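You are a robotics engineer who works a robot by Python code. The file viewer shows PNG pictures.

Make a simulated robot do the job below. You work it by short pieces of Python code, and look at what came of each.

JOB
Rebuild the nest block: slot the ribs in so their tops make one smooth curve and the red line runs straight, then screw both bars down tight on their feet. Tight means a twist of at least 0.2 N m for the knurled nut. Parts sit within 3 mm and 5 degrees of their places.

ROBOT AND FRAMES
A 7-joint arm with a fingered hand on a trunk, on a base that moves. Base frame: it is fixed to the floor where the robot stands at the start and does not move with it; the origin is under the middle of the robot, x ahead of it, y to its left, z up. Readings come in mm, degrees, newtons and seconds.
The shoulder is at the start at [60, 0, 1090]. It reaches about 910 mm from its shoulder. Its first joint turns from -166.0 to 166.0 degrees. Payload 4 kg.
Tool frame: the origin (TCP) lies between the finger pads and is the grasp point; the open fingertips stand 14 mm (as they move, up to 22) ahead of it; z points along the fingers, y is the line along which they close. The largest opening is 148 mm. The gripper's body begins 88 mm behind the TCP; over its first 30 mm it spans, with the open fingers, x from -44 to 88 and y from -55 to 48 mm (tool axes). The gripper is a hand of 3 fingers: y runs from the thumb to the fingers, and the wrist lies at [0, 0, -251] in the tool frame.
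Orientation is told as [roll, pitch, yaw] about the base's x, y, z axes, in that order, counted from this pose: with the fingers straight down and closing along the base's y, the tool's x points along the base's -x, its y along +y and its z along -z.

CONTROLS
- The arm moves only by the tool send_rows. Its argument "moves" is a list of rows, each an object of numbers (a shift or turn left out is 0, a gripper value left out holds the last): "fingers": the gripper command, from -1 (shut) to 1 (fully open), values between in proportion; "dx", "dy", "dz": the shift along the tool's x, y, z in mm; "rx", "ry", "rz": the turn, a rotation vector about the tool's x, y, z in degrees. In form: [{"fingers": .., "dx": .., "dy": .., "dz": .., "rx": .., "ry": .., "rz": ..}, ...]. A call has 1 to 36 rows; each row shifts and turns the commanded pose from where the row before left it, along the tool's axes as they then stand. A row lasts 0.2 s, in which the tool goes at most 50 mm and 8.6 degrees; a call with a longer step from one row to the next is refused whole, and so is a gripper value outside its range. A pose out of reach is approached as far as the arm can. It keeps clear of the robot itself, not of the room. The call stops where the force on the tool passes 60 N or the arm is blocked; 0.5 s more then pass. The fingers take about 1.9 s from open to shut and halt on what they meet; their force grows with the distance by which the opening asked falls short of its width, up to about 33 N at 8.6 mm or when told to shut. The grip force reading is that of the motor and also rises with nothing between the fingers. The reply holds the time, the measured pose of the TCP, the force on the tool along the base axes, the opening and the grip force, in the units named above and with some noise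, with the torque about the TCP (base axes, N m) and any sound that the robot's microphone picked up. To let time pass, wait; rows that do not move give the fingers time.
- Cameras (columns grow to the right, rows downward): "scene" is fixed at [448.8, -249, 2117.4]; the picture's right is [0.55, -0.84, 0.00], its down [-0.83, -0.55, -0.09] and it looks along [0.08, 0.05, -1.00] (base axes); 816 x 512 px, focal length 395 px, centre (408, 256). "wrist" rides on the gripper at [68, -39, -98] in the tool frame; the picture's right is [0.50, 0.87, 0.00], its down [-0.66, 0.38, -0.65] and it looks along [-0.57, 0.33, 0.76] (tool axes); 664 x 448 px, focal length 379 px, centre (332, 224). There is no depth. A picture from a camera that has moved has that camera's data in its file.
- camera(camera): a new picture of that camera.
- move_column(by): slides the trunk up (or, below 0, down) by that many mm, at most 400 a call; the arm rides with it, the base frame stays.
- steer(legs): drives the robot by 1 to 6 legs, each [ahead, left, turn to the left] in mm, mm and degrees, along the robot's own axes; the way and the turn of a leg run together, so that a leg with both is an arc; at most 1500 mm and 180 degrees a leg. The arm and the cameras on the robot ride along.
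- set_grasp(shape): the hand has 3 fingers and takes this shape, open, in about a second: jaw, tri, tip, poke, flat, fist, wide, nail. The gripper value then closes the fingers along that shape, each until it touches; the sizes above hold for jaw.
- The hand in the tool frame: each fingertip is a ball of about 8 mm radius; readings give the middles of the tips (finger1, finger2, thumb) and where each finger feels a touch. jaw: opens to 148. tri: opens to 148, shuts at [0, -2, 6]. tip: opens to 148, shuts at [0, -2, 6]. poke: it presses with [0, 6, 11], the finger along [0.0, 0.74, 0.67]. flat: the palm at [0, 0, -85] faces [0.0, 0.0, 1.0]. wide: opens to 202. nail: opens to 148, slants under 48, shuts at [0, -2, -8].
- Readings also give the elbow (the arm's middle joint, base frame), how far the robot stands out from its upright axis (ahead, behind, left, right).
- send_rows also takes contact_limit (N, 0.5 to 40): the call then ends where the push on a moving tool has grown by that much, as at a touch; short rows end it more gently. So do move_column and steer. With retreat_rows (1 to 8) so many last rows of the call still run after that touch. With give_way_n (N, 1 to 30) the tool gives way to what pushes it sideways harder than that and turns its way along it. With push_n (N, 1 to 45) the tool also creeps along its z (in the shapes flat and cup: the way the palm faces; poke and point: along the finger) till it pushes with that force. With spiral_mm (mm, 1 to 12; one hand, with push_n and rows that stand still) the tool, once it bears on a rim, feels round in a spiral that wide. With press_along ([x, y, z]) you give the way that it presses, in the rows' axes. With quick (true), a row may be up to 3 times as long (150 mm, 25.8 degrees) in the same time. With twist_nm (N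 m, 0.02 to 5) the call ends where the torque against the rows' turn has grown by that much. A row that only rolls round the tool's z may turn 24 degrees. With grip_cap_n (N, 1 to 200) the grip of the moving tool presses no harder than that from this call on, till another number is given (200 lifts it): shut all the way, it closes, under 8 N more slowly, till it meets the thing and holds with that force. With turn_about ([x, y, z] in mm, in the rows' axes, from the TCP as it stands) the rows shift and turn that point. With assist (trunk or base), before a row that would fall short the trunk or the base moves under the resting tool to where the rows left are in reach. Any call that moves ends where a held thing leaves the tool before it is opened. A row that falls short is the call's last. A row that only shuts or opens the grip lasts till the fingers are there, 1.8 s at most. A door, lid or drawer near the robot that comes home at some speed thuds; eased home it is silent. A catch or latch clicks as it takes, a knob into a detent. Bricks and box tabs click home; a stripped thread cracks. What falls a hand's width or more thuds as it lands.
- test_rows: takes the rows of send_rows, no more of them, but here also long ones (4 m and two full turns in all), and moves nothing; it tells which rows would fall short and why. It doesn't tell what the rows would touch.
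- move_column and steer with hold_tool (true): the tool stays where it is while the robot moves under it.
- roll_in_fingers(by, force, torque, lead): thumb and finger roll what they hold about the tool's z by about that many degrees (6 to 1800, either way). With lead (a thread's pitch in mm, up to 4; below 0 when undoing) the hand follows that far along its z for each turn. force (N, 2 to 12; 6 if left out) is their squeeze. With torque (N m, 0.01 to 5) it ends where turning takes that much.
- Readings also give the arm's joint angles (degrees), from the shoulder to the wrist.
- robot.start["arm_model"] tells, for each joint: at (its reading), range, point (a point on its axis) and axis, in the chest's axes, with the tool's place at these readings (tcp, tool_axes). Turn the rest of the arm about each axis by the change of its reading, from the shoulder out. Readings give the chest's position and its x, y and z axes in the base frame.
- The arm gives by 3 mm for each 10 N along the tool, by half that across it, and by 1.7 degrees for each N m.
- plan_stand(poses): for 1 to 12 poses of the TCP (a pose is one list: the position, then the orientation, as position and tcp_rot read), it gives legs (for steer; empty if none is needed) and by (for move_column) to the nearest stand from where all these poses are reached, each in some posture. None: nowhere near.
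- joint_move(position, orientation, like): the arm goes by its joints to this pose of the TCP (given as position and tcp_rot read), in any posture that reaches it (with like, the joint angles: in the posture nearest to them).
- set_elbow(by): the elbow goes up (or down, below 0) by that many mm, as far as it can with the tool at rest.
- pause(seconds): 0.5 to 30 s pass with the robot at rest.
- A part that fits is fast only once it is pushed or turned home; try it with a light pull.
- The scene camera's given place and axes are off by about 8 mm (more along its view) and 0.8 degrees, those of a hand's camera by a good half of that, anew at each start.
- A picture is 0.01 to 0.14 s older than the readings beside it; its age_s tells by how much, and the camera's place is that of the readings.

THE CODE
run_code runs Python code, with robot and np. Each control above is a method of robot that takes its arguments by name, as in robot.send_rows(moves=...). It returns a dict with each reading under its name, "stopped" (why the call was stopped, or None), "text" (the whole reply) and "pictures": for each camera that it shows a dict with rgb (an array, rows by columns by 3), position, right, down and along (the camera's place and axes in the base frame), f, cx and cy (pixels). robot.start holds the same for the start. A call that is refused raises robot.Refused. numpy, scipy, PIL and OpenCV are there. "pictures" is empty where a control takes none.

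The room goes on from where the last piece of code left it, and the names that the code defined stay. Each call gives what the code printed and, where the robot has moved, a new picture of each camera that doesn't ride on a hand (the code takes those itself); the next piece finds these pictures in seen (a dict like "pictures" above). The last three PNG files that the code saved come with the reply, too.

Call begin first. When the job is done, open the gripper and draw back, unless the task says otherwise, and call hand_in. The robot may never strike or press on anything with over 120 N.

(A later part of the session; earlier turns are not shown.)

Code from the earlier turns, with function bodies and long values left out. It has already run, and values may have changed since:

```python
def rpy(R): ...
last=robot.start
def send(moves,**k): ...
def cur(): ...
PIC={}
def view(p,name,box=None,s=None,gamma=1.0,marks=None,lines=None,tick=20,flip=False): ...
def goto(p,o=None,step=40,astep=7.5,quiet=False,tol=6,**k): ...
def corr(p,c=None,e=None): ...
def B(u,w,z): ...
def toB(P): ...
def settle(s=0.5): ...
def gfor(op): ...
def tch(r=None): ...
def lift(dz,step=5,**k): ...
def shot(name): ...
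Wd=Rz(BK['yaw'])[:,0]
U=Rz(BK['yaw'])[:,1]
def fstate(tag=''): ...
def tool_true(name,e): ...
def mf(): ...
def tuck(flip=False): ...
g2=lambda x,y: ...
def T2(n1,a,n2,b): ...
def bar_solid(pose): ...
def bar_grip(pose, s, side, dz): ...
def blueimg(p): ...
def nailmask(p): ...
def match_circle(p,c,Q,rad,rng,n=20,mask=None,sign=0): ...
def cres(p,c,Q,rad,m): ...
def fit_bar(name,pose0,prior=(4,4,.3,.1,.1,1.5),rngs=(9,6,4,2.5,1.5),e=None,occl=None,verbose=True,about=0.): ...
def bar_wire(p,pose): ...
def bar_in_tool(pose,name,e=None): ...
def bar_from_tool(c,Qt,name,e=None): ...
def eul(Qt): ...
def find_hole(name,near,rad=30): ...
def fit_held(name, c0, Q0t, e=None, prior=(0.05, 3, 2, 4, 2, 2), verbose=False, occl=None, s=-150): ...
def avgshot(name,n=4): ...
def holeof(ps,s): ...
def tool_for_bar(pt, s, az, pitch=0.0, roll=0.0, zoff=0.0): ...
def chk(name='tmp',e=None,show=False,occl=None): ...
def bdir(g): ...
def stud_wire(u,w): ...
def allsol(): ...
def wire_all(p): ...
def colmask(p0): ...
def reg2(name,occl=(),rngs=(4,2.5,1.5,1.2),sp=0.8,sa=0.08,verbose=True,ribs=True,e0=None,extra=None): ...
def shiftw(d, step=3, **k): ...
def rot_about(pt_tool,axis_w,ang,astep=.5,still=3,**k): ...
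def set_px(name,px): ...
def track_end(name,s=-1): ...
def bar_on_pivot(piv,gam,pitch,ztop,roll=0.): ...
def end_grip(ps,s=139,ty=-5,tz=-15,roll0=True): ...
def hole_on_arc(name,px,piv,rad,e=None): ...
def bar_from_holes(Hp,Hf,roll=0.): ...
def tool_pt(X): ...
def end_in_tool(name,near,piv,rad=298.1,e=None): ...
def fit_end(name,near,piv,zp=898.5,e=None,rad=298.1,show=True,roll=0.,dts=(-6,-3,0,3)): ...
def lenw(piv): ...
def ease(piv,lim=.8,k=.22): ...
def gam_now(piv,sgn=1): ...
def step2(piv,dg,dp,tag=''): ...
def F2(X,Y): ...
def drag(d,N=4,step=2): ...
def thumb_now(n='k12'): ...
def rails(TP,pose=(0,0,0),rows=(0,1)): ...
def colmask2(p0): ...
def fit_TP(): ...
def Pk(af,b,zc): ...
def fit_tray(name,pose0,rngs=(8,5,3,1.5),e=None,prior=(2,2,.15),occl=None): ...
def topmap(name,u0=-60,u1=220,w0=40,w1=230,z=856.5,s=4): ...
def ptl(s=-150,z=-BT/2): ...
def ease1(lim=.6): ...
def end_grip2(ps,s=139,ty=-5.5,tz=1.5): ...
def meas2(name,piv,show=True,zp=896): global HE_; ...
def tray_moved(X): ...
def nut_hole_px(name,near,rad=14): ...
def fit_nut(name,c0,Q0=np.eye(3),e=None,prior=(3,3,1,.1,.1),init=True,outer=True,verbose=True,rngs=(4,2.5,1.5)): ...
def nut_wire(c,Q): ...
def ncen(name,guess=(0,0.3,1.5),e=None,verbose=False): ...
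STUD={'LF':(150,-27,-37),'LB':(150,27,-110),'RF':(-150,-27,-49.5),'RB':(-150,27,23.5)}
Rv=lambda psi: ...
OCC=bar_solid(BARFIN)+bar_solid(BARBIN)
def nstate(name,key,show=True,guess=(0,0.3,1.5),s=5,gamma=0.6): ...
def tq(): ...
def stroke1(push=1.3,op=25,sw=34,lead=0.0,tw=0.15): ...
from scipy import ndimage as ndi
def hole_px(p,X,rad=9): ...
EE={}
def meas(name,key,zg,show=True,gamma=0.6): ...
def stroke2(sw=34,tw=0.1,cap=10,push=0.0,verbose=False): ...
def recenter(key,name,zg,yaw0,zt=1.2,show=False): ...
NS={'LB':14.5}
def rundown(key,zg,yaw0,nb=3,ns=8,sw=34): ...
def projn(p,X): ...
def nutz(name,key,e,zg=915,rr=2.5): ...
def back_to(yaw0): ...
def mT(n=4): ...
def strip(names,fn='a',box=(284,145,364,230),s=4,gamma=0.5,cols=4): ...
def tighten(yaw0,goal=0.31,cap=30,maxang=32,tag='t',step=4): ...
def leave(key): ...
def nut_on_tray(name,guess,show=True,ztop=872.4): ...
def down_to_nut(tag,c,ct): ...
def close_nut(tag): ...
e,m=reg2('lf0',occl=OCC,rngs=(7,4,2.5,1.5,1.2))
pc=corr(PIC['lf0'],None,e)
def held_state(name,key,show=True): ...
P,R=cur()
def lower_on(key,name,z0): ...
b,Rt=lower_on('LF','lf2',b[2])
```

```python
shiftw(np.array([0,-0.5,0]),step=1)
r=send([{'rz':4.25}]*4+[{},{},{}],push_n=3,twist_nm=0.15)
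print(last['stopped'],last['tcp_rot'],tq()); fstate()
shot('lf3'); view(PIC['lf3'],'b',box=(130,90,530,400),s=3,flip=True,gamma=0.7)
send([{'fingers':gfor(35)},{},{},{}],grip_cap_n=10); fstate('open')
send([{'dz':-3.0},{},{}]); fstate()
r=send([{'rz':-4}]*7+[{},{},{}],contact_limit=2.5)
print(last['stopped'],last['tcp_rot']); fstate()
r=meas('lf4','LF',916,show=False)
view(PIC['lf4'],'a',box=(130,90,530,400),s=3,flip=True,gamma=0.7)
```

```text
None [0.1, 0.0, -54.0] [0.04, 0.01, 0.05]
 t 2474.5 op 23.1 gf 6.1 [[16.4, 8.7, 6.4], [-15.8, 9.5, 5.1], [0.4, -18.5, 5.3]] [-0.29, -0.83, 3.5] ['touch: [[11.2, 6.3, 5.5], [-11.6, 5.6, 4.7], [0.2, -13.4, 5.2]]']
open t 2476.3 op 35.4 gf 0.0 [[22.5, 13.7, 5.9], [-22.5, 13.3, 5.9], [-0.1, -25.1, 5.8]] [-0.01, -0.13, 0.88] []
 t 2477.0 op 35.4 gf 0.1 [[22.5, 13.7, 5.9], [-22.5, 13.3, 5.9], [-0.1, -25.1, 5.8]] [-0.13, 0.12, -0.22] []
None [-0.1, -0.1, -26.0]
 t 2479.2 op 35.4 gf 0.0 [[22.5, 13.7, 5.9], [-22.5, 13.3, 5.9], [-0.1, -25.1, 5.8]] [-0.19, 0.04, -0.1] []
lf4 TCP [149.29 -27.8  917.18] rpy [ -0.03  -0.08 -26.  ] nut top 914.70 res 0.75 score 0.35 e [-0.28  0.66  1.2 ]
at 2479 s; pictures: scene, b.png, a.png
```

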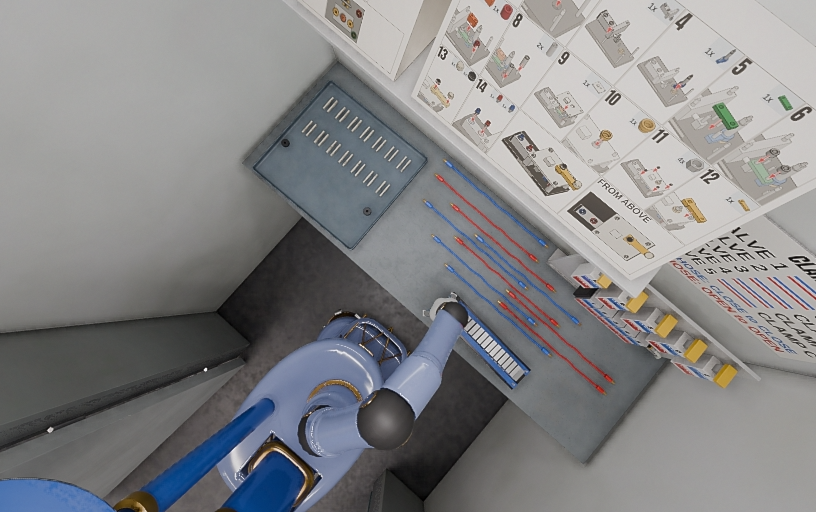

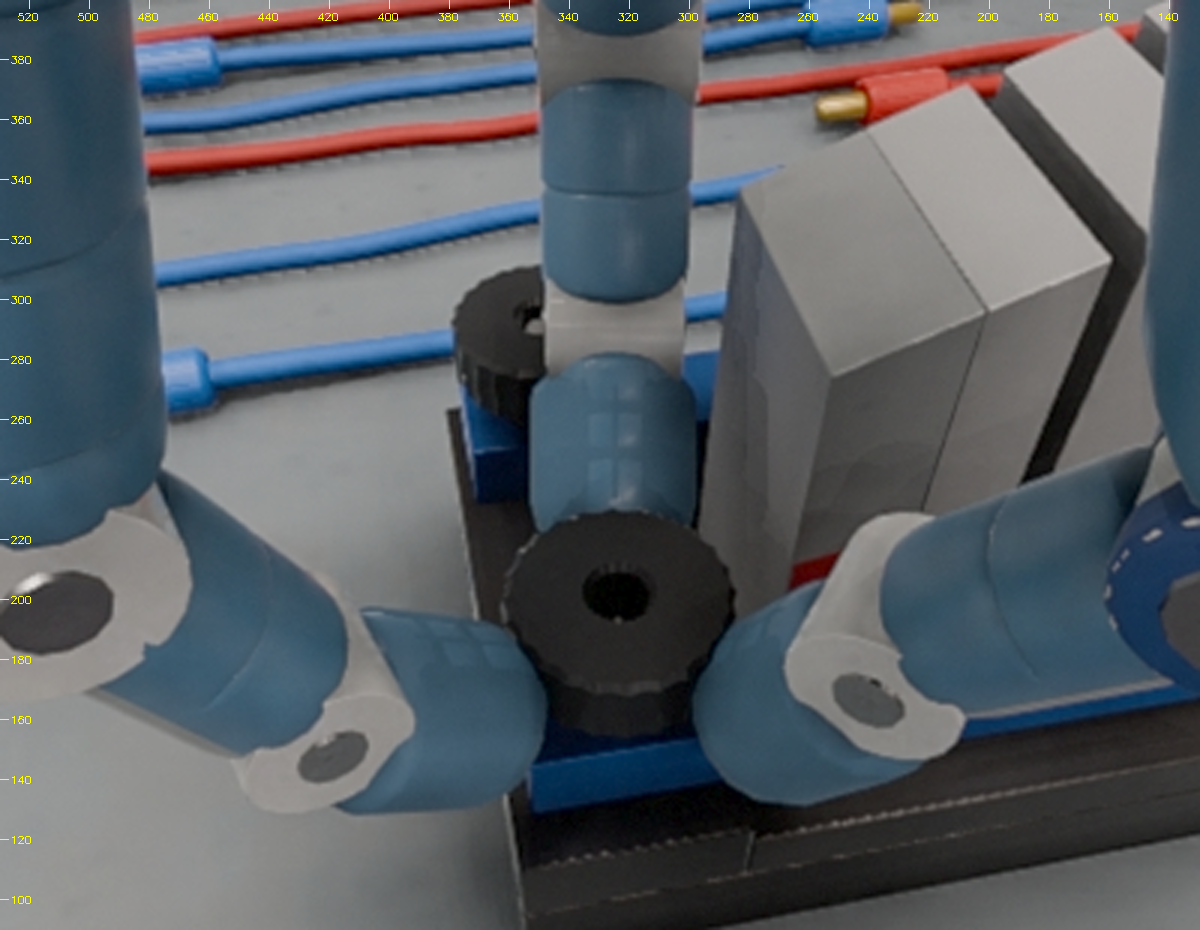

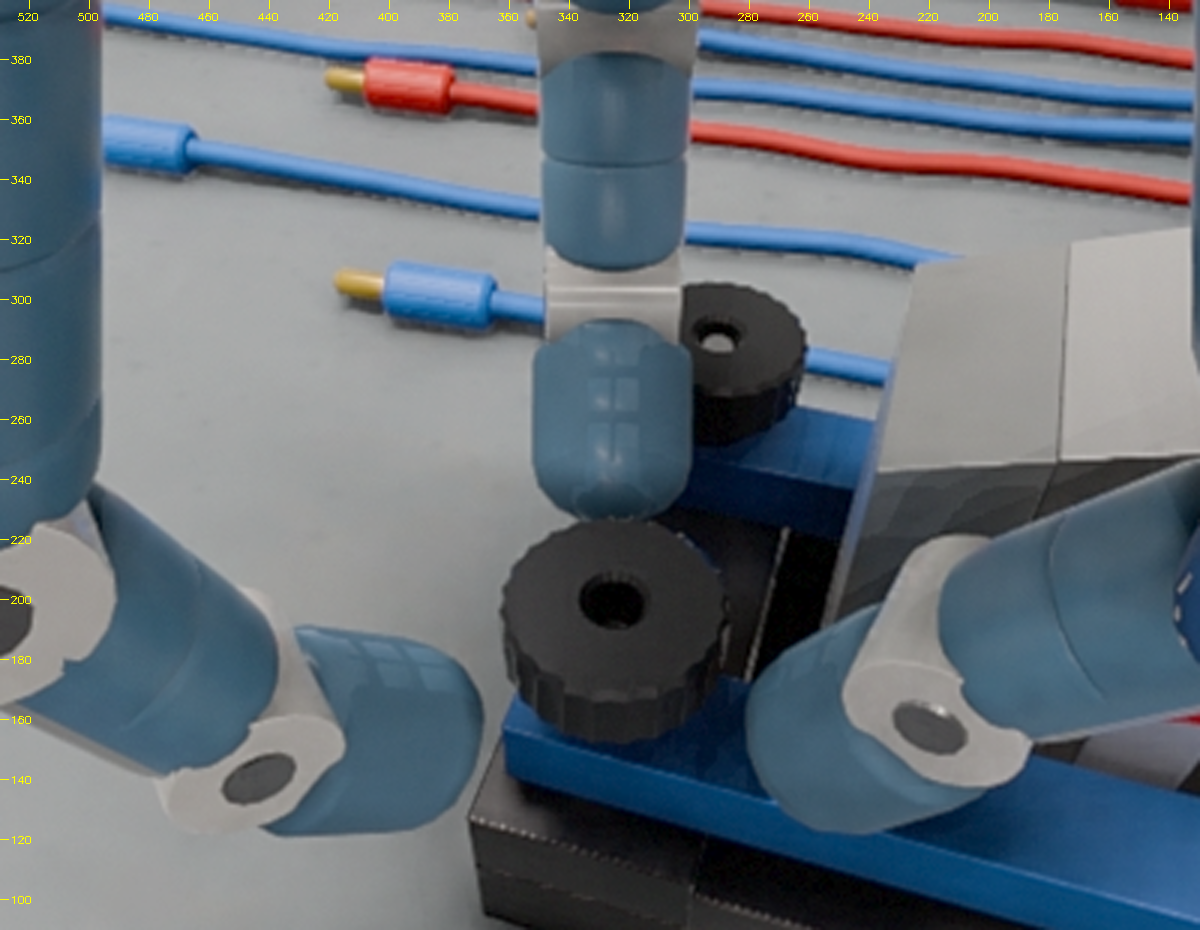

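```python
shiftw(0.6*U+0.6*Wd+np.array([0,0,-0.3]),step=3)
send([{'rz':-2.2},{'rz':-2.2},{},{}],contact_limit=2.5); print(last['stopped'],last['tcp_rot'],tch())
send([{'fingers':-1},{},{},{}],grip_cap_n=10); fstate('closed')
b,Rt=held_state('lf5','LF',show=False)
strip(['lb4','lf2','lf4','lf5'],cols=2,s=5,box=(274,135,374,240))
```

```text
None [0.0, -0.1, -21.4] []
closed t 2482.9 op 22.6 gf 7.1 [[15.9, 9.0, 6.6], [-14.3, 8.7, 5.3], [0.3, -20.3, 6.3]] [-0.26, -0.1, 0.3] ['touch: [[9.5, 6.2, 6.3], [-10.0, 6.7, 5.1], [-0.1, -13.7, 6.0]]']
reg 81 38 med 0.18 [-0.26 -0.3   0.5   0.    0.    0.01] sd [0.25 0.2  0.29 0.08 0.08 0.07]
lf5 TCP [151.39 -27.09 917.72] rpy [  0.09  -0.13 -21.46] hole px [320.1  194.98] 0.76
at 2483 s; pictures: scene, a.png
```

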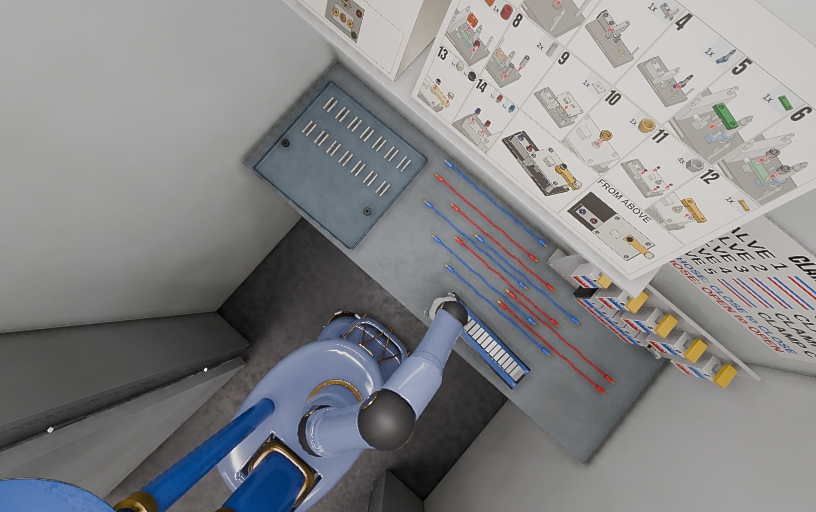

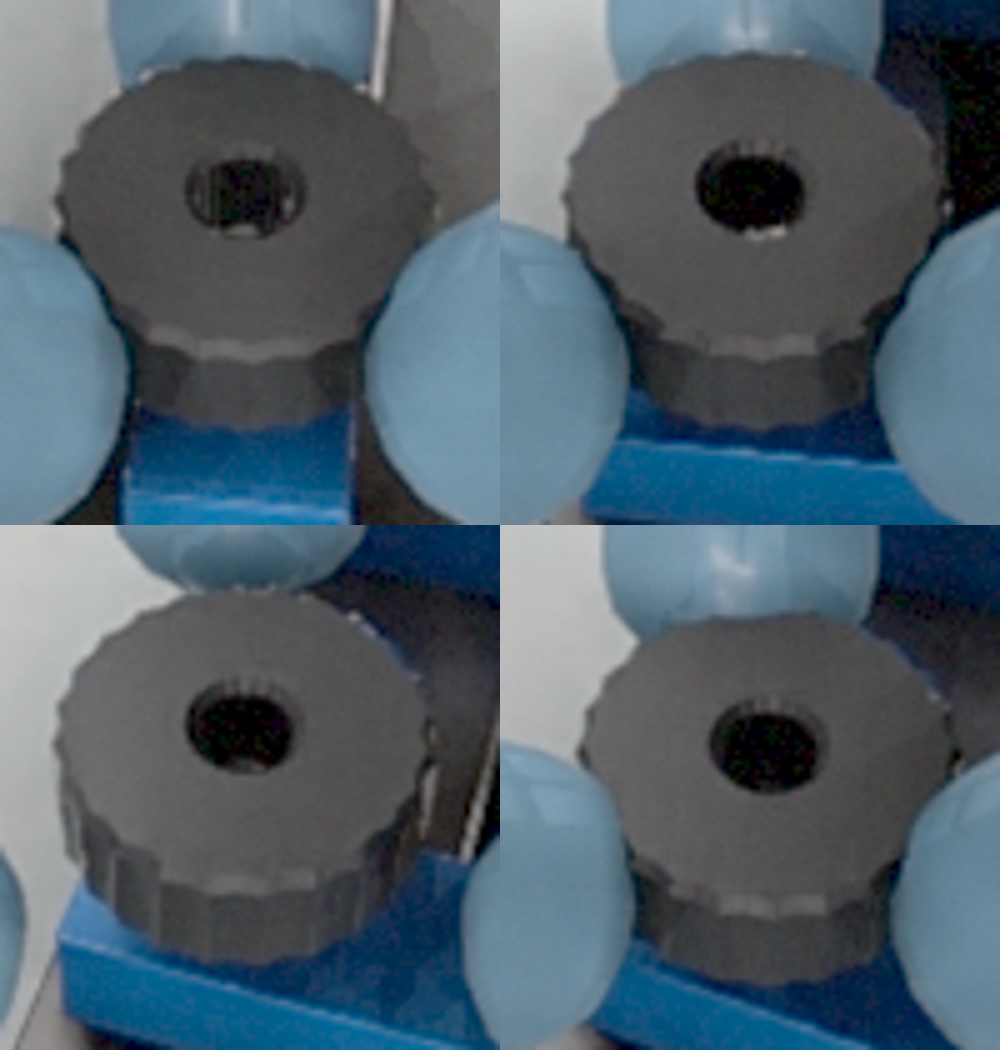

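```python
send([{'fingers':gfor(35)},{},{}])
shiftw(-1.0*U+np.array([0,0,-0.8]),step=3)
b,Rt,z=meas('lf6','LF',915.5,show=False)
NS['LF']=0.5
for i in range(8):
    st=stroke2(33,push=1.6,verbose=True); NS['LF']+=1
    if st: break
if not st: b,Rt,z=meas('lf7','LF',915,show=True)
```

```text
lf6 TCP [150.71 -27.47 916.43] rpy [  0.02  -0.05 -21.44] nut top 914.90 res 0.60 score 0.35 e [0.2  1.05 0.35]
  grip (7.2, 1) turn 33.1 None F [-0.5, 0.8, 0.2] T [0.01, 0.04, 0.01] gf 9.9
  grip (7.3, 1) turn 33.0 None F [0.9, -1.2, 1.4] T [0.01, 0.04, 0.03] gf 7.2
  grip (10.1, 1) turn 32.7 None F [0.4, -0.6, 0.7] T [0.02, 0.04, 0.02] gf 10.4
  grip (7.0, 1) turn 32.8 None F [-0.6, 1.4, 0.7] T [-0.05, 0.02, 0.06] gf 9.7
  grip (7.2, 1) turn 33.1 None F [-1.8, -1.5, 0.7] T [-0.01, 0.03, 0.02] gf 10.1
  grip (6.8, 1) turn 33.4 None F [0.0, -2.6, 0.9] T [-0.05, 0.0, 0.01] gf 9.8
  grip (7.4, 1) turn 33.0 None F [-2.0, -3.6, -0.2] T [-0.04, 0.04, 0.04] gf 9.7
  grip (7.0, 1) turn 32.9 None F [-0.8, -0.4, 1.7] T [0.02, 0.01, 0.01] gf 7.1
lf7 TCP [150.94 -26.68 916.59] rpy [ -0.08  -0.11 -21.35] nut top 914.50 res 0.90 score 0.39 e [-0.01 -0.42  0.61]
at 2527 s; pictures: scene, a.png
```

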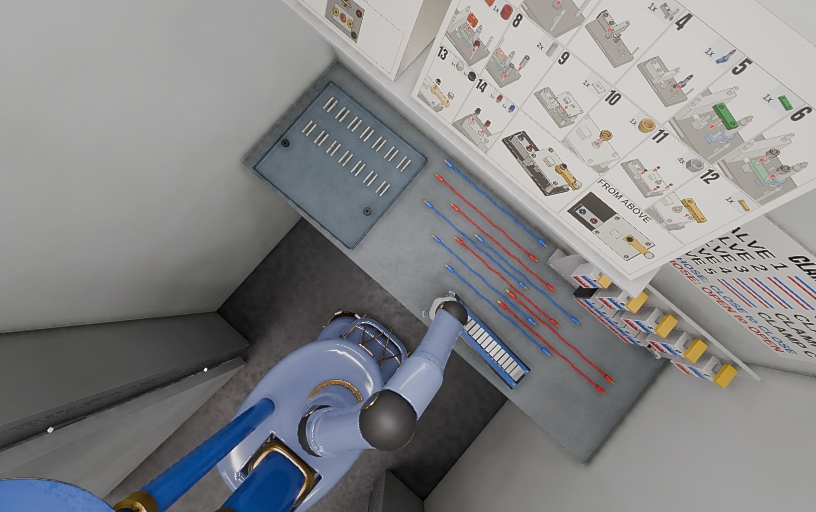

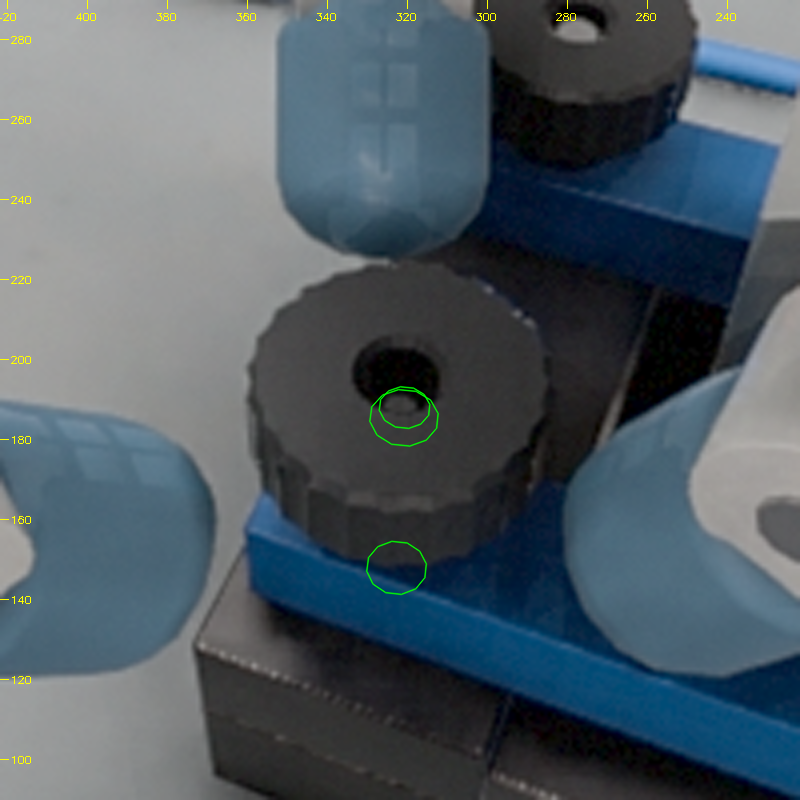

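```python
def nutz(name,key,e,zg=915,rr=2.5,dsr=0.31):
    u,w,_=STUD[key]
    pc=corr(PIC[name],None,e)
    g=ndi.gaussian_filter(np.log(np.asarray(pc['rgb'],float).max(2)+12),0.6)
    c=B(u,w,zg); v=c-np.asarray(pc['position']); a0=np.arctan2(v[1],v[0])
    a=a0+np.radians(np.arange(-85,86,3.)); D=np.stack([np.cos(a),np.sin(a),0*a],1)
    side=np.array([-np.sin(a0),np.cos(a0),0])
    def samp(X):
        q=projn(pc,X); return ndi.map_coordinates(g,[q[:,1],q[:,0]],order=1)
    best=[]
    for dz in np.arange(-rr,rr+.01,0.1):
        for ds in np.arange(-dsr+0.01,dsr,0.15):
            cc=c+np.array([0,0,dz])+ds*side
            best.append((np.clip(np.abs(samp(cc+12.9*D)-samp(cc+11.7*D)),0,0.8).mean(),dz,ds))
    s,dz,ds=max(best)
    return zg+dz,ds,None,s
for n in ['lf4','lf6','lf7']: print(n,nutz(n,'LF',EE[n],915))
def pulltest(sw):
    send([{'fingers':-1},{},{},{}],grip_cap_n=10); f0=mf()
    send([{'dz':-1.8},{},{},{}]); f1=mf()
    send([{'dz':1.8},{},{},{}]); print('pull',f0,f1,mf())
    send([{'fingers':gfor(35)},{},{}])
    return f1[2]-f0[2]
pz=pulltest(33)
if pz<-1.3:
    zg=recenter('LF','lf8',914.8,-21.4,zt=1.6)
    zg,st=rundown('LF',zg,-21.4,nb=3,sw=33); print(zg,st)
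```

```text
lf4 (np.float64(915.9), np.float64(0.0), None, np.float64(0.5002673706621479))
lf6 (np.float64(916.1), np.float64(0.0), None, np.float64(0.48596420780611416))
lf7 (np.float64(915.5), np.float64(0.14999999999999997), None, np.float64(0.5147764083492076))
pull [-0.3   0.04  0.18] [-1.33  1.42 -2.08] [-1.14  0.66  0.15]
lf8 TCP [150.33 -26.74 916.48] rpy [ -0.14  -0.12 -21.44] nut top 915.30 res 0.15 score 0.48 e [-0.58 -0.59  0.43]
  grip (6.5, 1) turn 33.0 None F [-0.7, 0.3, 0.8] T [0.02, 0.02, 0.02] gf 6.9
LF_16 TCP [149.35 -26.74 915.81] rpy [ -0.43  -0.06 -21.34] nut top 914.57 res -0.15 score 0.48 e [-0.51  0.66  0.53]
  grip (10.4, 1) turn 32.8 None F [-0.6, -0.3, -0.4] T [0.0, 0.04, 0.05] gf 9.8
LF_24 TCP [150.16 -27.56 916.09] rpy [ -0.26   0.2  -21.33] nut top 913.83 res 0.00 score 0.48 e [-0.11 -0.42  0.  ]
  grip (6.4, 1) turn 33.0 None F [-0.5, -1.7, 0.6] T [0.0, 0.04, 0.0] gf 6.8
LF_32 TCP [150.33 -25.65 915.45] rpy [ -0.27   0.05 -21.37] nut top 913.30 res 0.15 score 0.55 e [ 0.94 -0.33  0.69]
913.3 None
at 2650 s; pictures: scene, a.png
```

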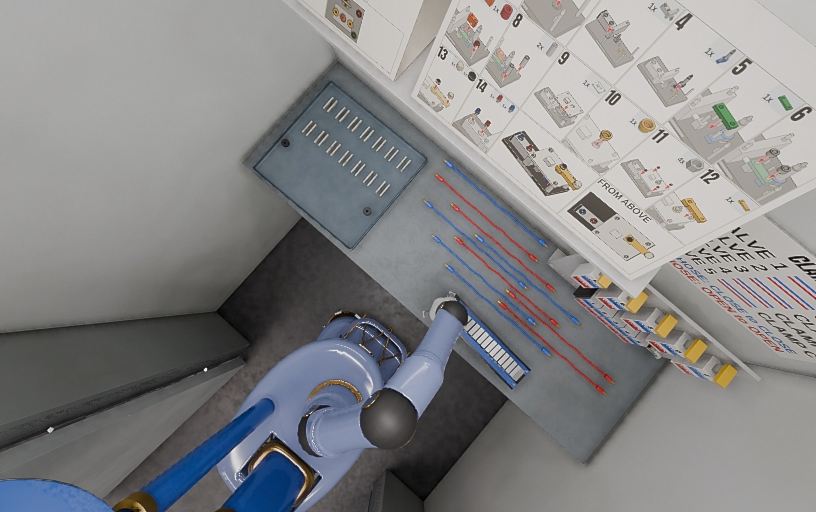

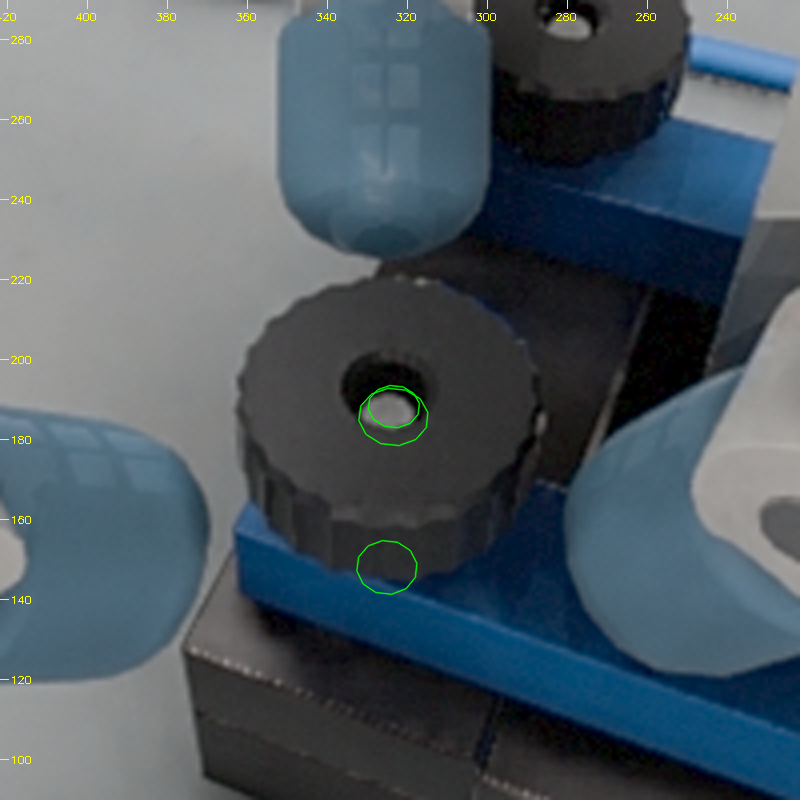

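```python
def rundown(key,zg,yaw0,nb=3,ns=8,sw=34,zt=1.5):
    for b in range(nb):
        for i in range(ns):
            st=stroke2(sw,verbose=(i==0)); NS[key]=NS.get(key,0)+1
            if st: print('stopped after',NS[key],st); return zg,st
        zg=recenter(key,key+'_%d'%NS[key],zg-ns*sw/360,yaw0,zt=zt,show=(b==nb-1))
    return zg,None
zg,st=rundown('LF',zg,-21.4,nb=4,sw=33,zt=1.6); print(zg,st); fstate()
```

```text
grip (10.0, 1) turn 33.2 None F [-0.6, -0.4, 0.6] T [0.01, 0.04, 0.06] gf 9.9
LF_40 TCP [149.46 -29.19 915.07] rpy [ -0.07  -0.06 -21.26] nut top 912.87 res 0.00 score 0.45 e [1.02 1.04 0.76]
  grip (6.7, 1) turn 33.3 None F [-1.4, 0.6, 0.3] T [-0.02, 0.05, 0.01] gf 7.4
LF_48 TCP [150.46 -25.51 912.74] rpy [ -0.21   0.22 -21.64] nut top 911.73 res 0.00 score 0.55 e [0.48 0.83 1.24]
  grip (7.6, 1) turn 32.9 None F [1.4, -2.3, -0.3] T [-0.03, -0.01, 0.07] gf 10.1
  grip (9.8, 1) turn 33.0 None F [0.7, -1.3, 0.6] T [0.0, -0.03, 0.1] gf 9.6
  grip (6.8, 1) turn 27.6 stopped in row 4: the torque grew by the amount asked; the commanded pose is now the measured one F [0.9, 0.7, -0.2] T [-0.02, -0.02, 0.08] gf 9.9
stopped after 52.5 stopped in row 4: the torque grew by the amount asked; the commanded pose is now the measured one
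911.7333333333332 stopped in row 4: the torque grew by the amount asked; the commanded pose is now the measured one
 t 2747.5 op 21.5 gf 9.9 [[16.1, 7.8, 6.3], [-15.5, 9.8, 6.3], [0.1, -17.8, 5.8]] None ['touch: [[11.5, 5.6, 6.3], [-11.8, 5.5, 5.4], [0.6, -12.6, 5.4]]']
at 2747 s; pictures: scene
```

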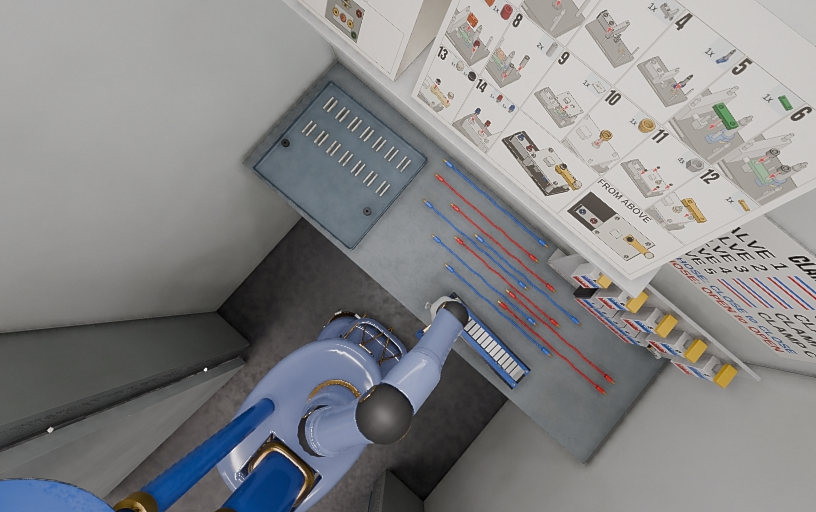

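```python
def recenter(key,name,zg,yaw0,zt=1.2,show=False,gain=0.6):
    u,w,_=STUD[key]
    b,Rt,z=meas(name,key,zg,show)
    d=(u-b[0])*U+(w-b[1])*Wd+np.array([0,0,z+zt-b[2]])
    dy=(rpy(Rt)[2]-yaw0+180)%360-180
    assert np.linalg.norm(d)<5 and abs(dy)<8,(d,dy)
    if np.linalg.norm(d)>0.6 or abs(dy)>0.6:
        dt=Rt.T@d*gain
        send([{'dx':dt[0],'dy':dt[1],'dz':dt[2],'rz':dy},{}])
    return z
back_to(-21.4)
zg=recenter('LF','LF_s',911.3,-21.4,zt=1.2)
t=tighten(-21.4,goal=0.29,cap=28,maxang=32); print(t)
```

```text
LF_s TCP [148.91 -28.49 914.24] rpy [ -0.18   0.1  -21.41] nut top 911.60 res 0.15 score 0.42 e [0.86 0.82 0.48]
closed t 2756.8 op 21.8 gf 28.3 [[15.2, 8.1, 6.0], [-14.3, 8.6, 5.1], [-0.1, -18.4, 5.2]] [0.01, 0.21, -0.02] ['touch: [[10.2, 7.0, 5.6], [-11.1, 6.3, 4.9], [1.3, -12.5, 5.3]]']
Tfree [ 0.    0.   -0.02] T0 [0.03 0.03 0.11]
-25.1 [0.01 0.02 0.15] 27.7 [-3.9, -2.0, -0.9] None 
-29.1 [0.02 0.01 0.16] 28.6 [-3.3, -1.2, 0.9] None 
-33.1 [0.01 0.02 0.18] 28.1 [-3.9, -2.9, -0.4] None 
-37.2 [0.   0.02 0.18] 28.1 [-3.2, -2.6, -3.1] None 
-41.0 [0.03 0.   0.19] 27.7 [-0.8, 0.7, -0.4] None 
-45.0 [0.03 0.01 0.21] 28.4 [0.9, 0.7, -1.9] None 
-49.4 [ 0.03 -0.02  0.11] 27.9 [4.7, 0.2, -0.7] None 
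-53.1 [ 0.07 -0.02  0.07] 28.3 [5.7, 2.5, -0.6] None 
0.07350000000000001
at 2778 s; pictures: scene, a.png
```

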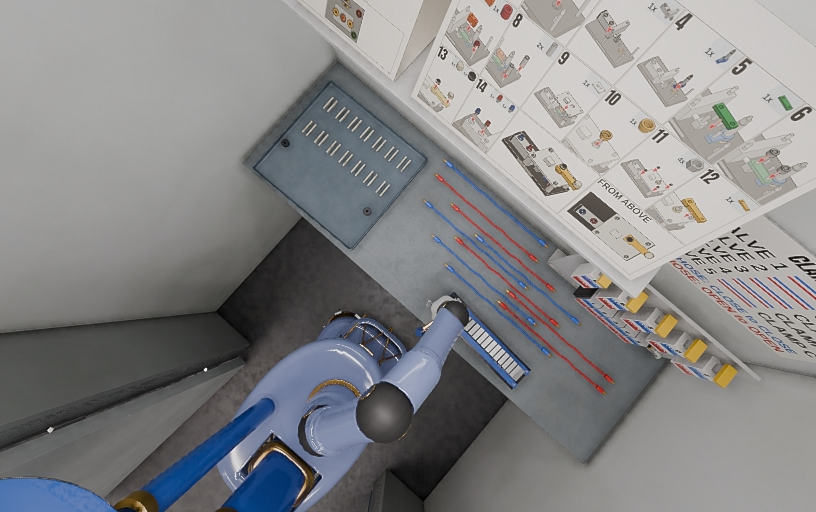

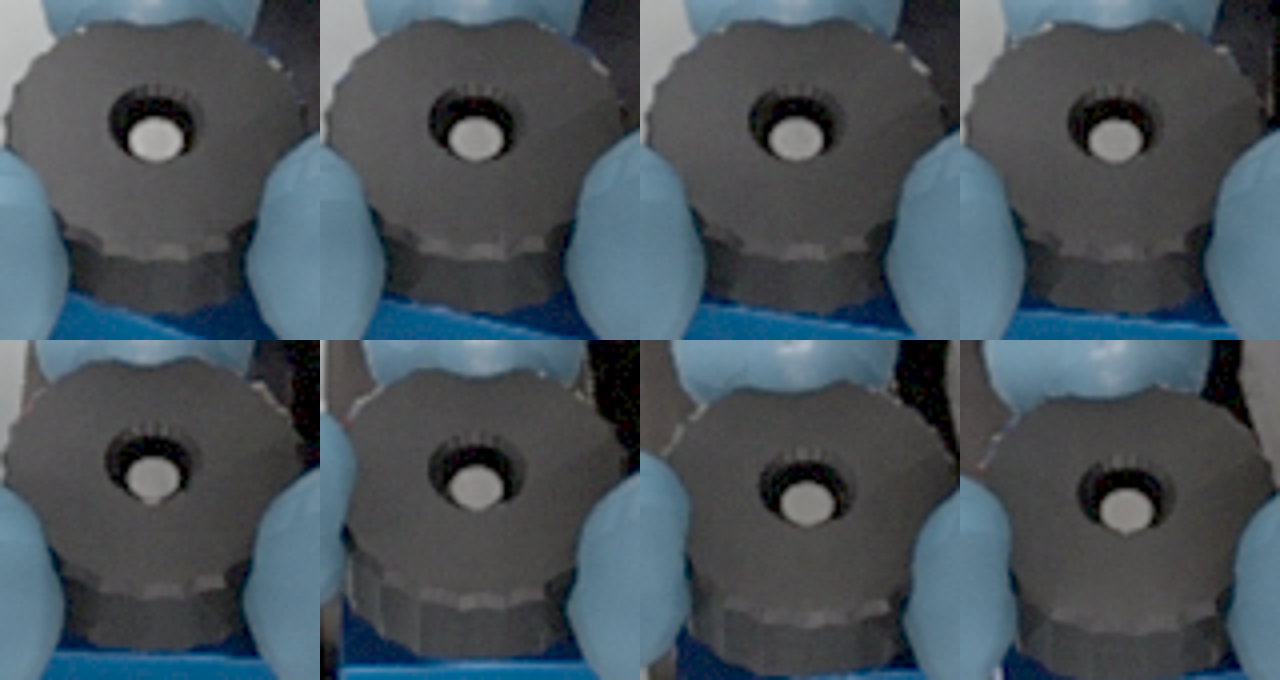

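```python
fstate(); print(last['text'])
shot('lf_slip'); view(PIC['lf_slip'],'b',box=(130,90,530,400),s=3,flip=True,gamma=0.7)
send([{'fingers':gfor(36)},{},{},{},{}]); fstate('open')
back_to(-21.4); fstate('back')
b,Rt,z=meas('lf9','LF',911.3)
```

```text
t 2777.7 op 21.7 gf 28.3 [[14.3, 9.1, 5.8], [-12.0, 8.0, 5.1], [-0.9, -18.8, 5.5]] [5.85, 1.26, 0.38] ['touch: [[10.1, 5.8, 5.6], [-8.5, 4.9, 5.3], [1.2, -14.6, 4.8]]']
t: 2777.7
position: [456.4, -371.3, 912.1]
tcp_rot: [0.3, 0.0, -53.1]
force: [5.7, 2.5, -0.6]
mean force: [5.85, 1.26, 0.38]
torque: [0.08, -0.01, 0.04]
opening: 21.7
gripper_force: 28.3
shape: tip
fingertips: [[14.3, 9.1, 5.8], [-12.0, 8.0, 5.1], [-0.9, -18.8, 5.5]]
touch: [[10.1, 5.8, 5.6], [-8.5, 4.9, 5.3], [1.2, -14.6, 4.8]]
joint angles: [14.3, 30.2, 6.0, 116.7, -5.2, 33.2, -48.9]
elbow: [251.6, -327.4, 1416.6]
joints allow a turn about the tool's z of: [280.0, -170.0]
trunk travel left (down, up): [-576.0, 14.0]
robot x, y, heading: [6.9, -249.3, -7.3]
stands out: [523.0, 329.0, 309.0, 323.0]
chest position: [5.3, -248.8, 1140.7]
chest axes: [[0.9921, -0.1253, -0.0009], [0.1253, 0.9921, -0.0002], [0.0009, 0.0001, 1.0]]
open t 2780.8 op 36.7 gf 0.0 [[22.0, 12.7, 5.9], [-22.1, 11.6, 5.7], [0.4, -26.7, 6.0]] [0.66, 0.24, -0.17] ['touch: [-, [-34.1, 22.7, 1.3], -]']
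back t 2783.3 op 36.8 gf 0.1 [[21.9, 11.9, 5.9], [-21.8, 13.8, 6.3], [0.4, -26.7, 6.0]] [0.4, 0.13, 0.07] []
lf9 TCP [149.7  -26.16 912.94] rpy [ -0.16   0.14 -21.47] nut top 911.50 res -0.15 score 0.52 e [-1.15 -0.41  0.81]
at 2783 s; pictures: scene, b.png, a.png
```

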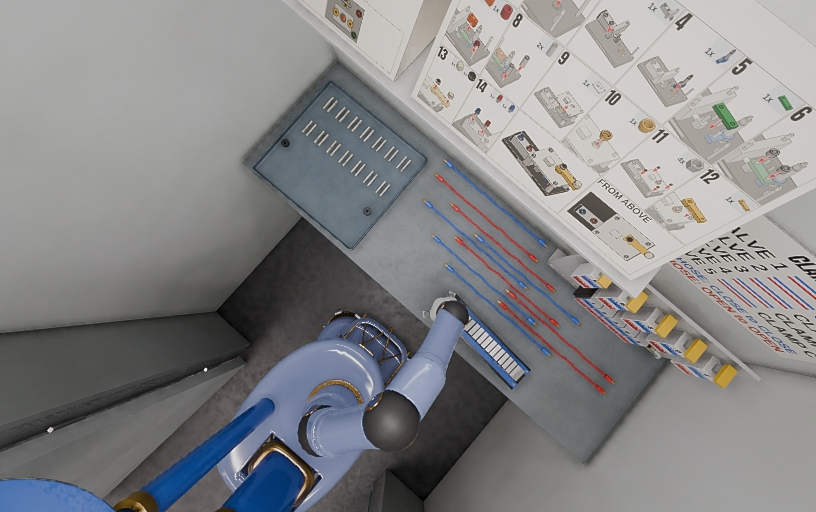

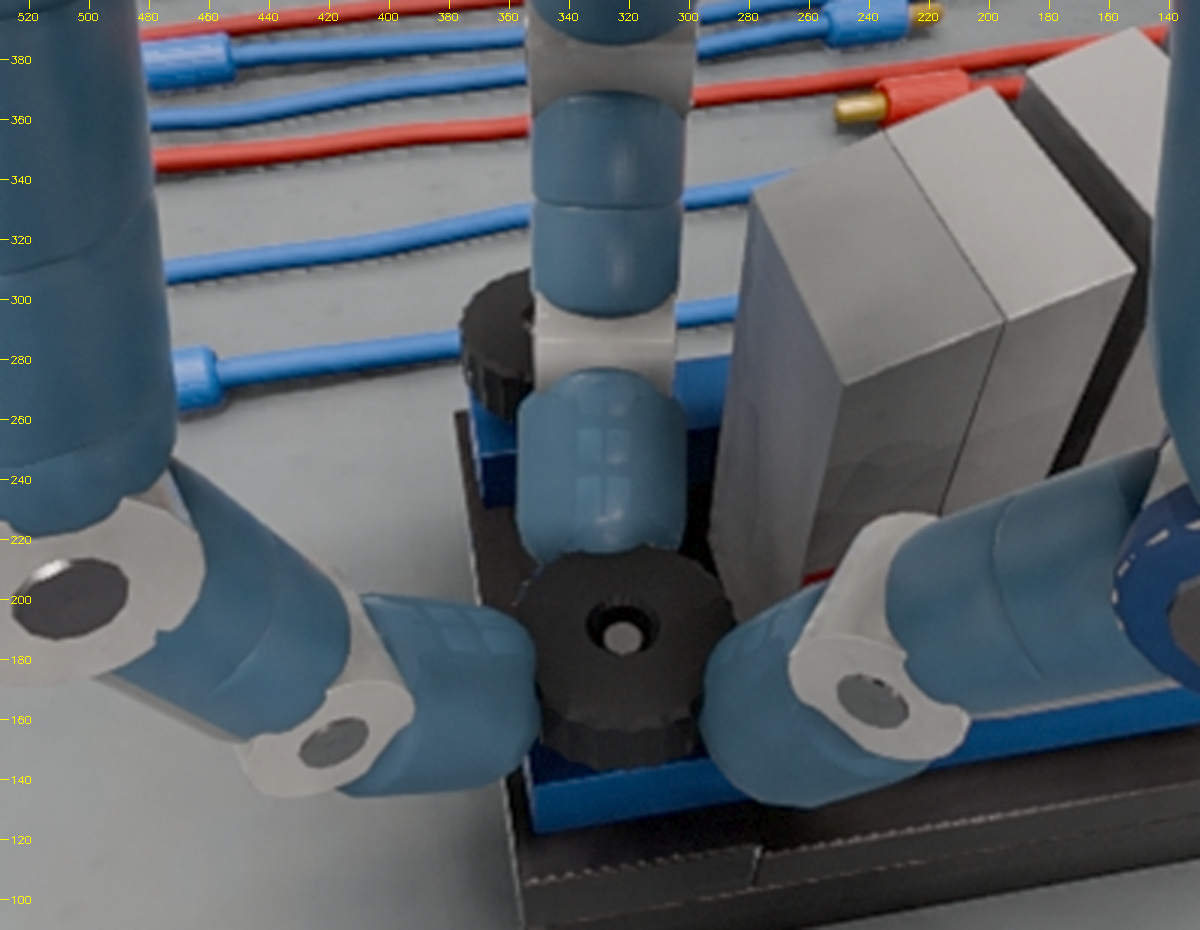

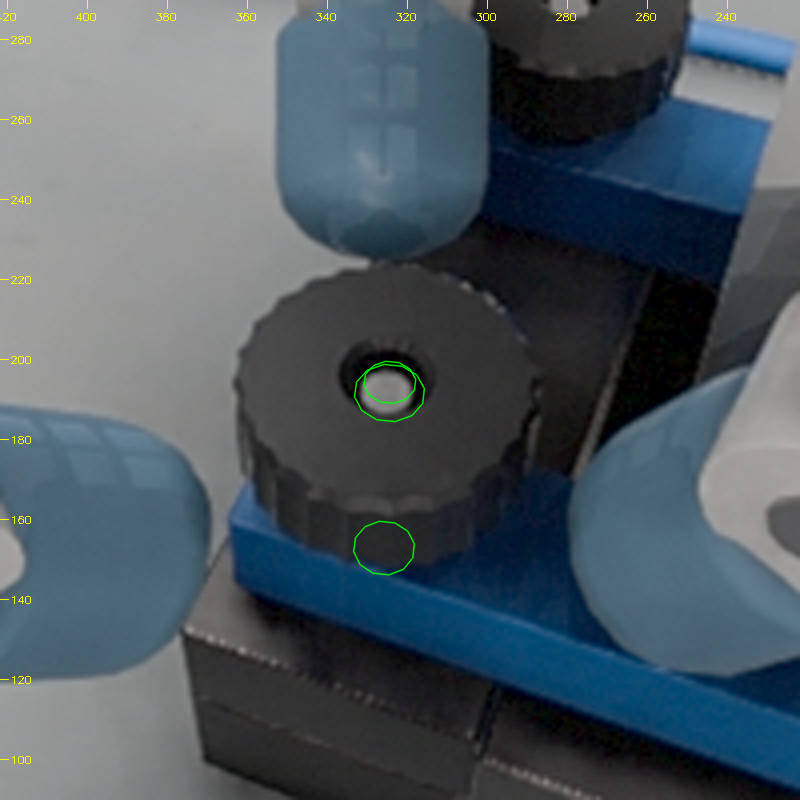

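```python
def tighten(yaw0,goal=0.29,cap=30,maxang=32,tag='t',step=4,pre=True):
    if pre: back_to(yaw0)
    Tf=mT(5)
    send([{'fingers':-1},{},{},{},{},{},{},{}],grip_cap_n=cap); fstate('closed'); print('Tfree',Tf,'T0',mT())
    names=[tag+'0']; shot(names[0]); T_=None; pk=0
    for i in range(int(maxang/step)):
        r=send([{'rz':step/2},{'rz':step/2},{},{}],twist_nm=0.3); st=last['stopped']; f=mf()
        T_=mT(4)-Tf*0.5; print(last['tcp_rot'][2],T_,last['gripper_force'],f,last['position'],st or '')
        names.append(tag+'%d'%(i+1)); shot(names[-1]); pk=max(pk,T_[2])
        if T_[2]>goal or T_[2]<pk-0.06: break
    strip(names[:1]+names[1:][-7:])
    return T_[2],pk
shiftw(-0.6*Wd+0.2*U+np.array([0,0,-0.6]),step=3)
b,Rt,z=meas('lf10','LF',911.3,show=False)
print(tighten(-21.4,goal=0.29,cap=30,maxang=28,pre=False))
```

```text
lf10 TCP [149.48 -27.79 912.98] rpy [ -0.15   0.15 -21.56] nut top 911.50 res 0.15 score 0.44 e [ 0.62 -0.46  0.46]
closed t 2788.4 op 22.3 gf 20.8 [[15.1, 9.0, 4.9], [-15.7, 8.8, 6.5], [0.4, -18.8, 5.3]] [0.24, 0.78, 0.02] ['touch: [[10.8, 6.1, 4.8], [-11.8, 5.7, 6.4], [-1.5, -12.9, 4.8]]']
Tfree [ 0.   -0.01 -0.  ] T0 [ 0.01 -0.03 -0.04]
-25.5 [-0.01 -0.01 -0.03] 29.3 [-3.44 -2.36 -0.44] [453.4, -371.6, 911.0] 
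-29.4 [ 0.   -0.02  0.02] 30.4 [-2.28 -2.17 -0.07] [454.1, -371.3, 910.6] 
-33.0 [ 0.02 -0.01  0.16] 30.2 [ 0.65 -2.5  -0.13] [454.0, -371.3, 910.3] 
-37.0 [-0.02  0.    0.23] 30.0 [-0.01 -4.05 -0.16] [453.3, -370.6, 910.1] 
-41.2 [-0.01 -0.01  0.18] 30.2 [ 0.09 -0.69  0.24] [453.7, -370.8, 910.4] 
-45.3 [0.   0.03 0.21] 30.1 [ 1.54 -0.07  0.64] [455.2, -370.5, 910.5] 
-49.3 [0.01 0.01 0.23] 29.5 [ 3.28 -0.92 -0.14] [455.3, -370.4, 910.5] 
(np.float64(0.23349999999999999), np.float64(0.23349999999999999))
at 2806 s; pictures: scene, a.png
```

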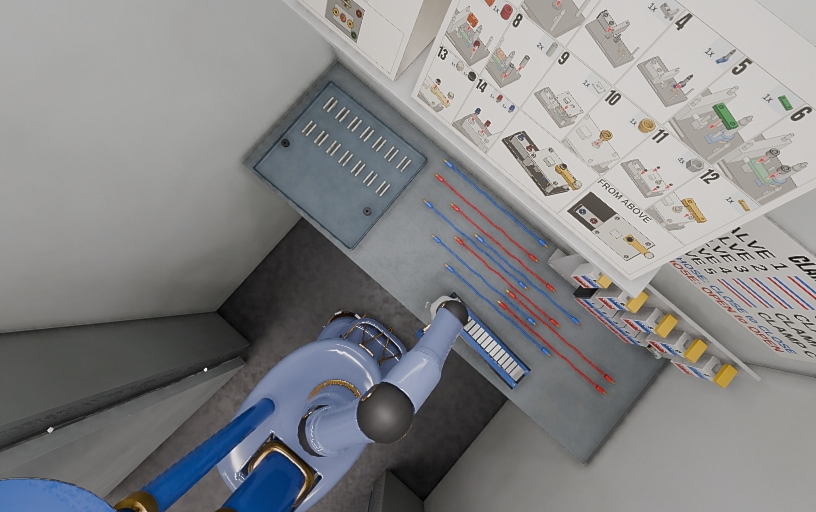

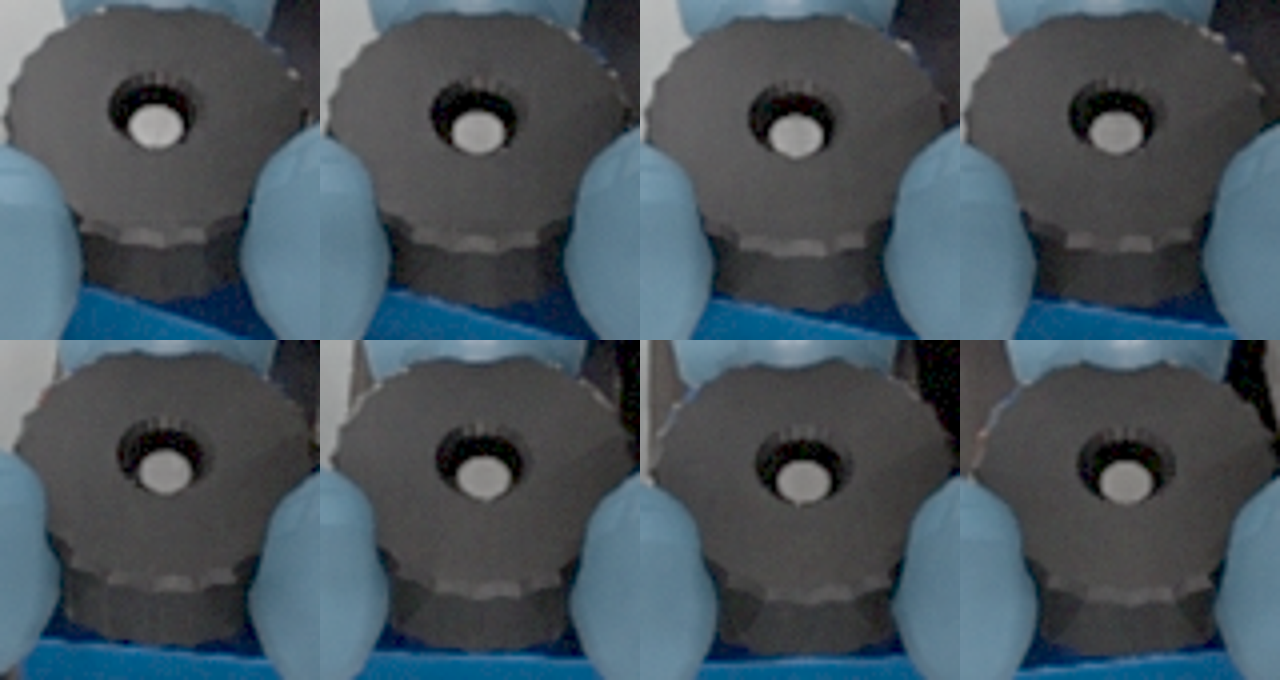

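```python
def back_to(yaw0,op=34):
    send([{'fingers':gfor(op)},{},{}])
    if tch(): send([{},{},{}]); print('touch',tch())
    dy=(last['tcp_rot'][2]-yaw0+180)%360-180
    n=max(1,int(np.ceil(abs(dy)/17)))
    send([{'rz':dy/n}]*n+[{},{}])
back_to(-21.4)
b,Rt,z=meas('lf11','LF',911.3,show=False)
print(tighten(-21.4,goal=0.29,cap=28,maxang=28,pre=False))
```

```text
lf11 TCP [149.51 -26.44 912.48] rpy [ -0.35   0.17 -21.21] nut top 911.60 res 0.00 score 0.47 e [ 0.34 -0.21  1.2 ]
closed t 2813.4 op 21.3 gf 28.3 [[15.8, 8.1, 5.1], [-14.1, 9.5, 4.4], [0.0, -16.4, 5.3]] [-0.75, -0.62, 0.14] ['touch: [[10.7, 5.9, 5.2], [-11.0, 6.5, 5.2], [-0.3, -12.4, 4.8]]']
Tfree [-0.01 -0.   -0.  ] T0 [0.   0.02 0.04]
-25.0 [-0.02 -0.    0.15] 28.3 [-0.63 -2.92 -0.39] [453.9, -372.5, 911.0] 
-29.0 [-0.03  0.    0.24] 27.6 [ 0.34 -3.41 -0.05] [453.8, -372.4, 911.1] 
-32.8 [-0.01 -0.02  0.25] 27.8 [-0.72 -1.16 -0.07] [453.7, -372.4, 911.4] 
-37.0 [-0.    0.01  0.28] 27.8 [-1.16 -1.15 -2.89] [453.8, -372.6, 911.4] 
-40.6 [-0.02  0.01  0.27] 28.1 [-0.07 -2.4  -3.59] [453.7, -372.5, 911.5] 
-44.8 [-0.02 -0.01  0.32] 29.0 [-1.05 -0.61 -0.3 ] [453.8, -372.7, 911.2] 
(np.float64(0.3195), np.float64(0.3195))
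at 2828 s; pictures: scene, a.png
```

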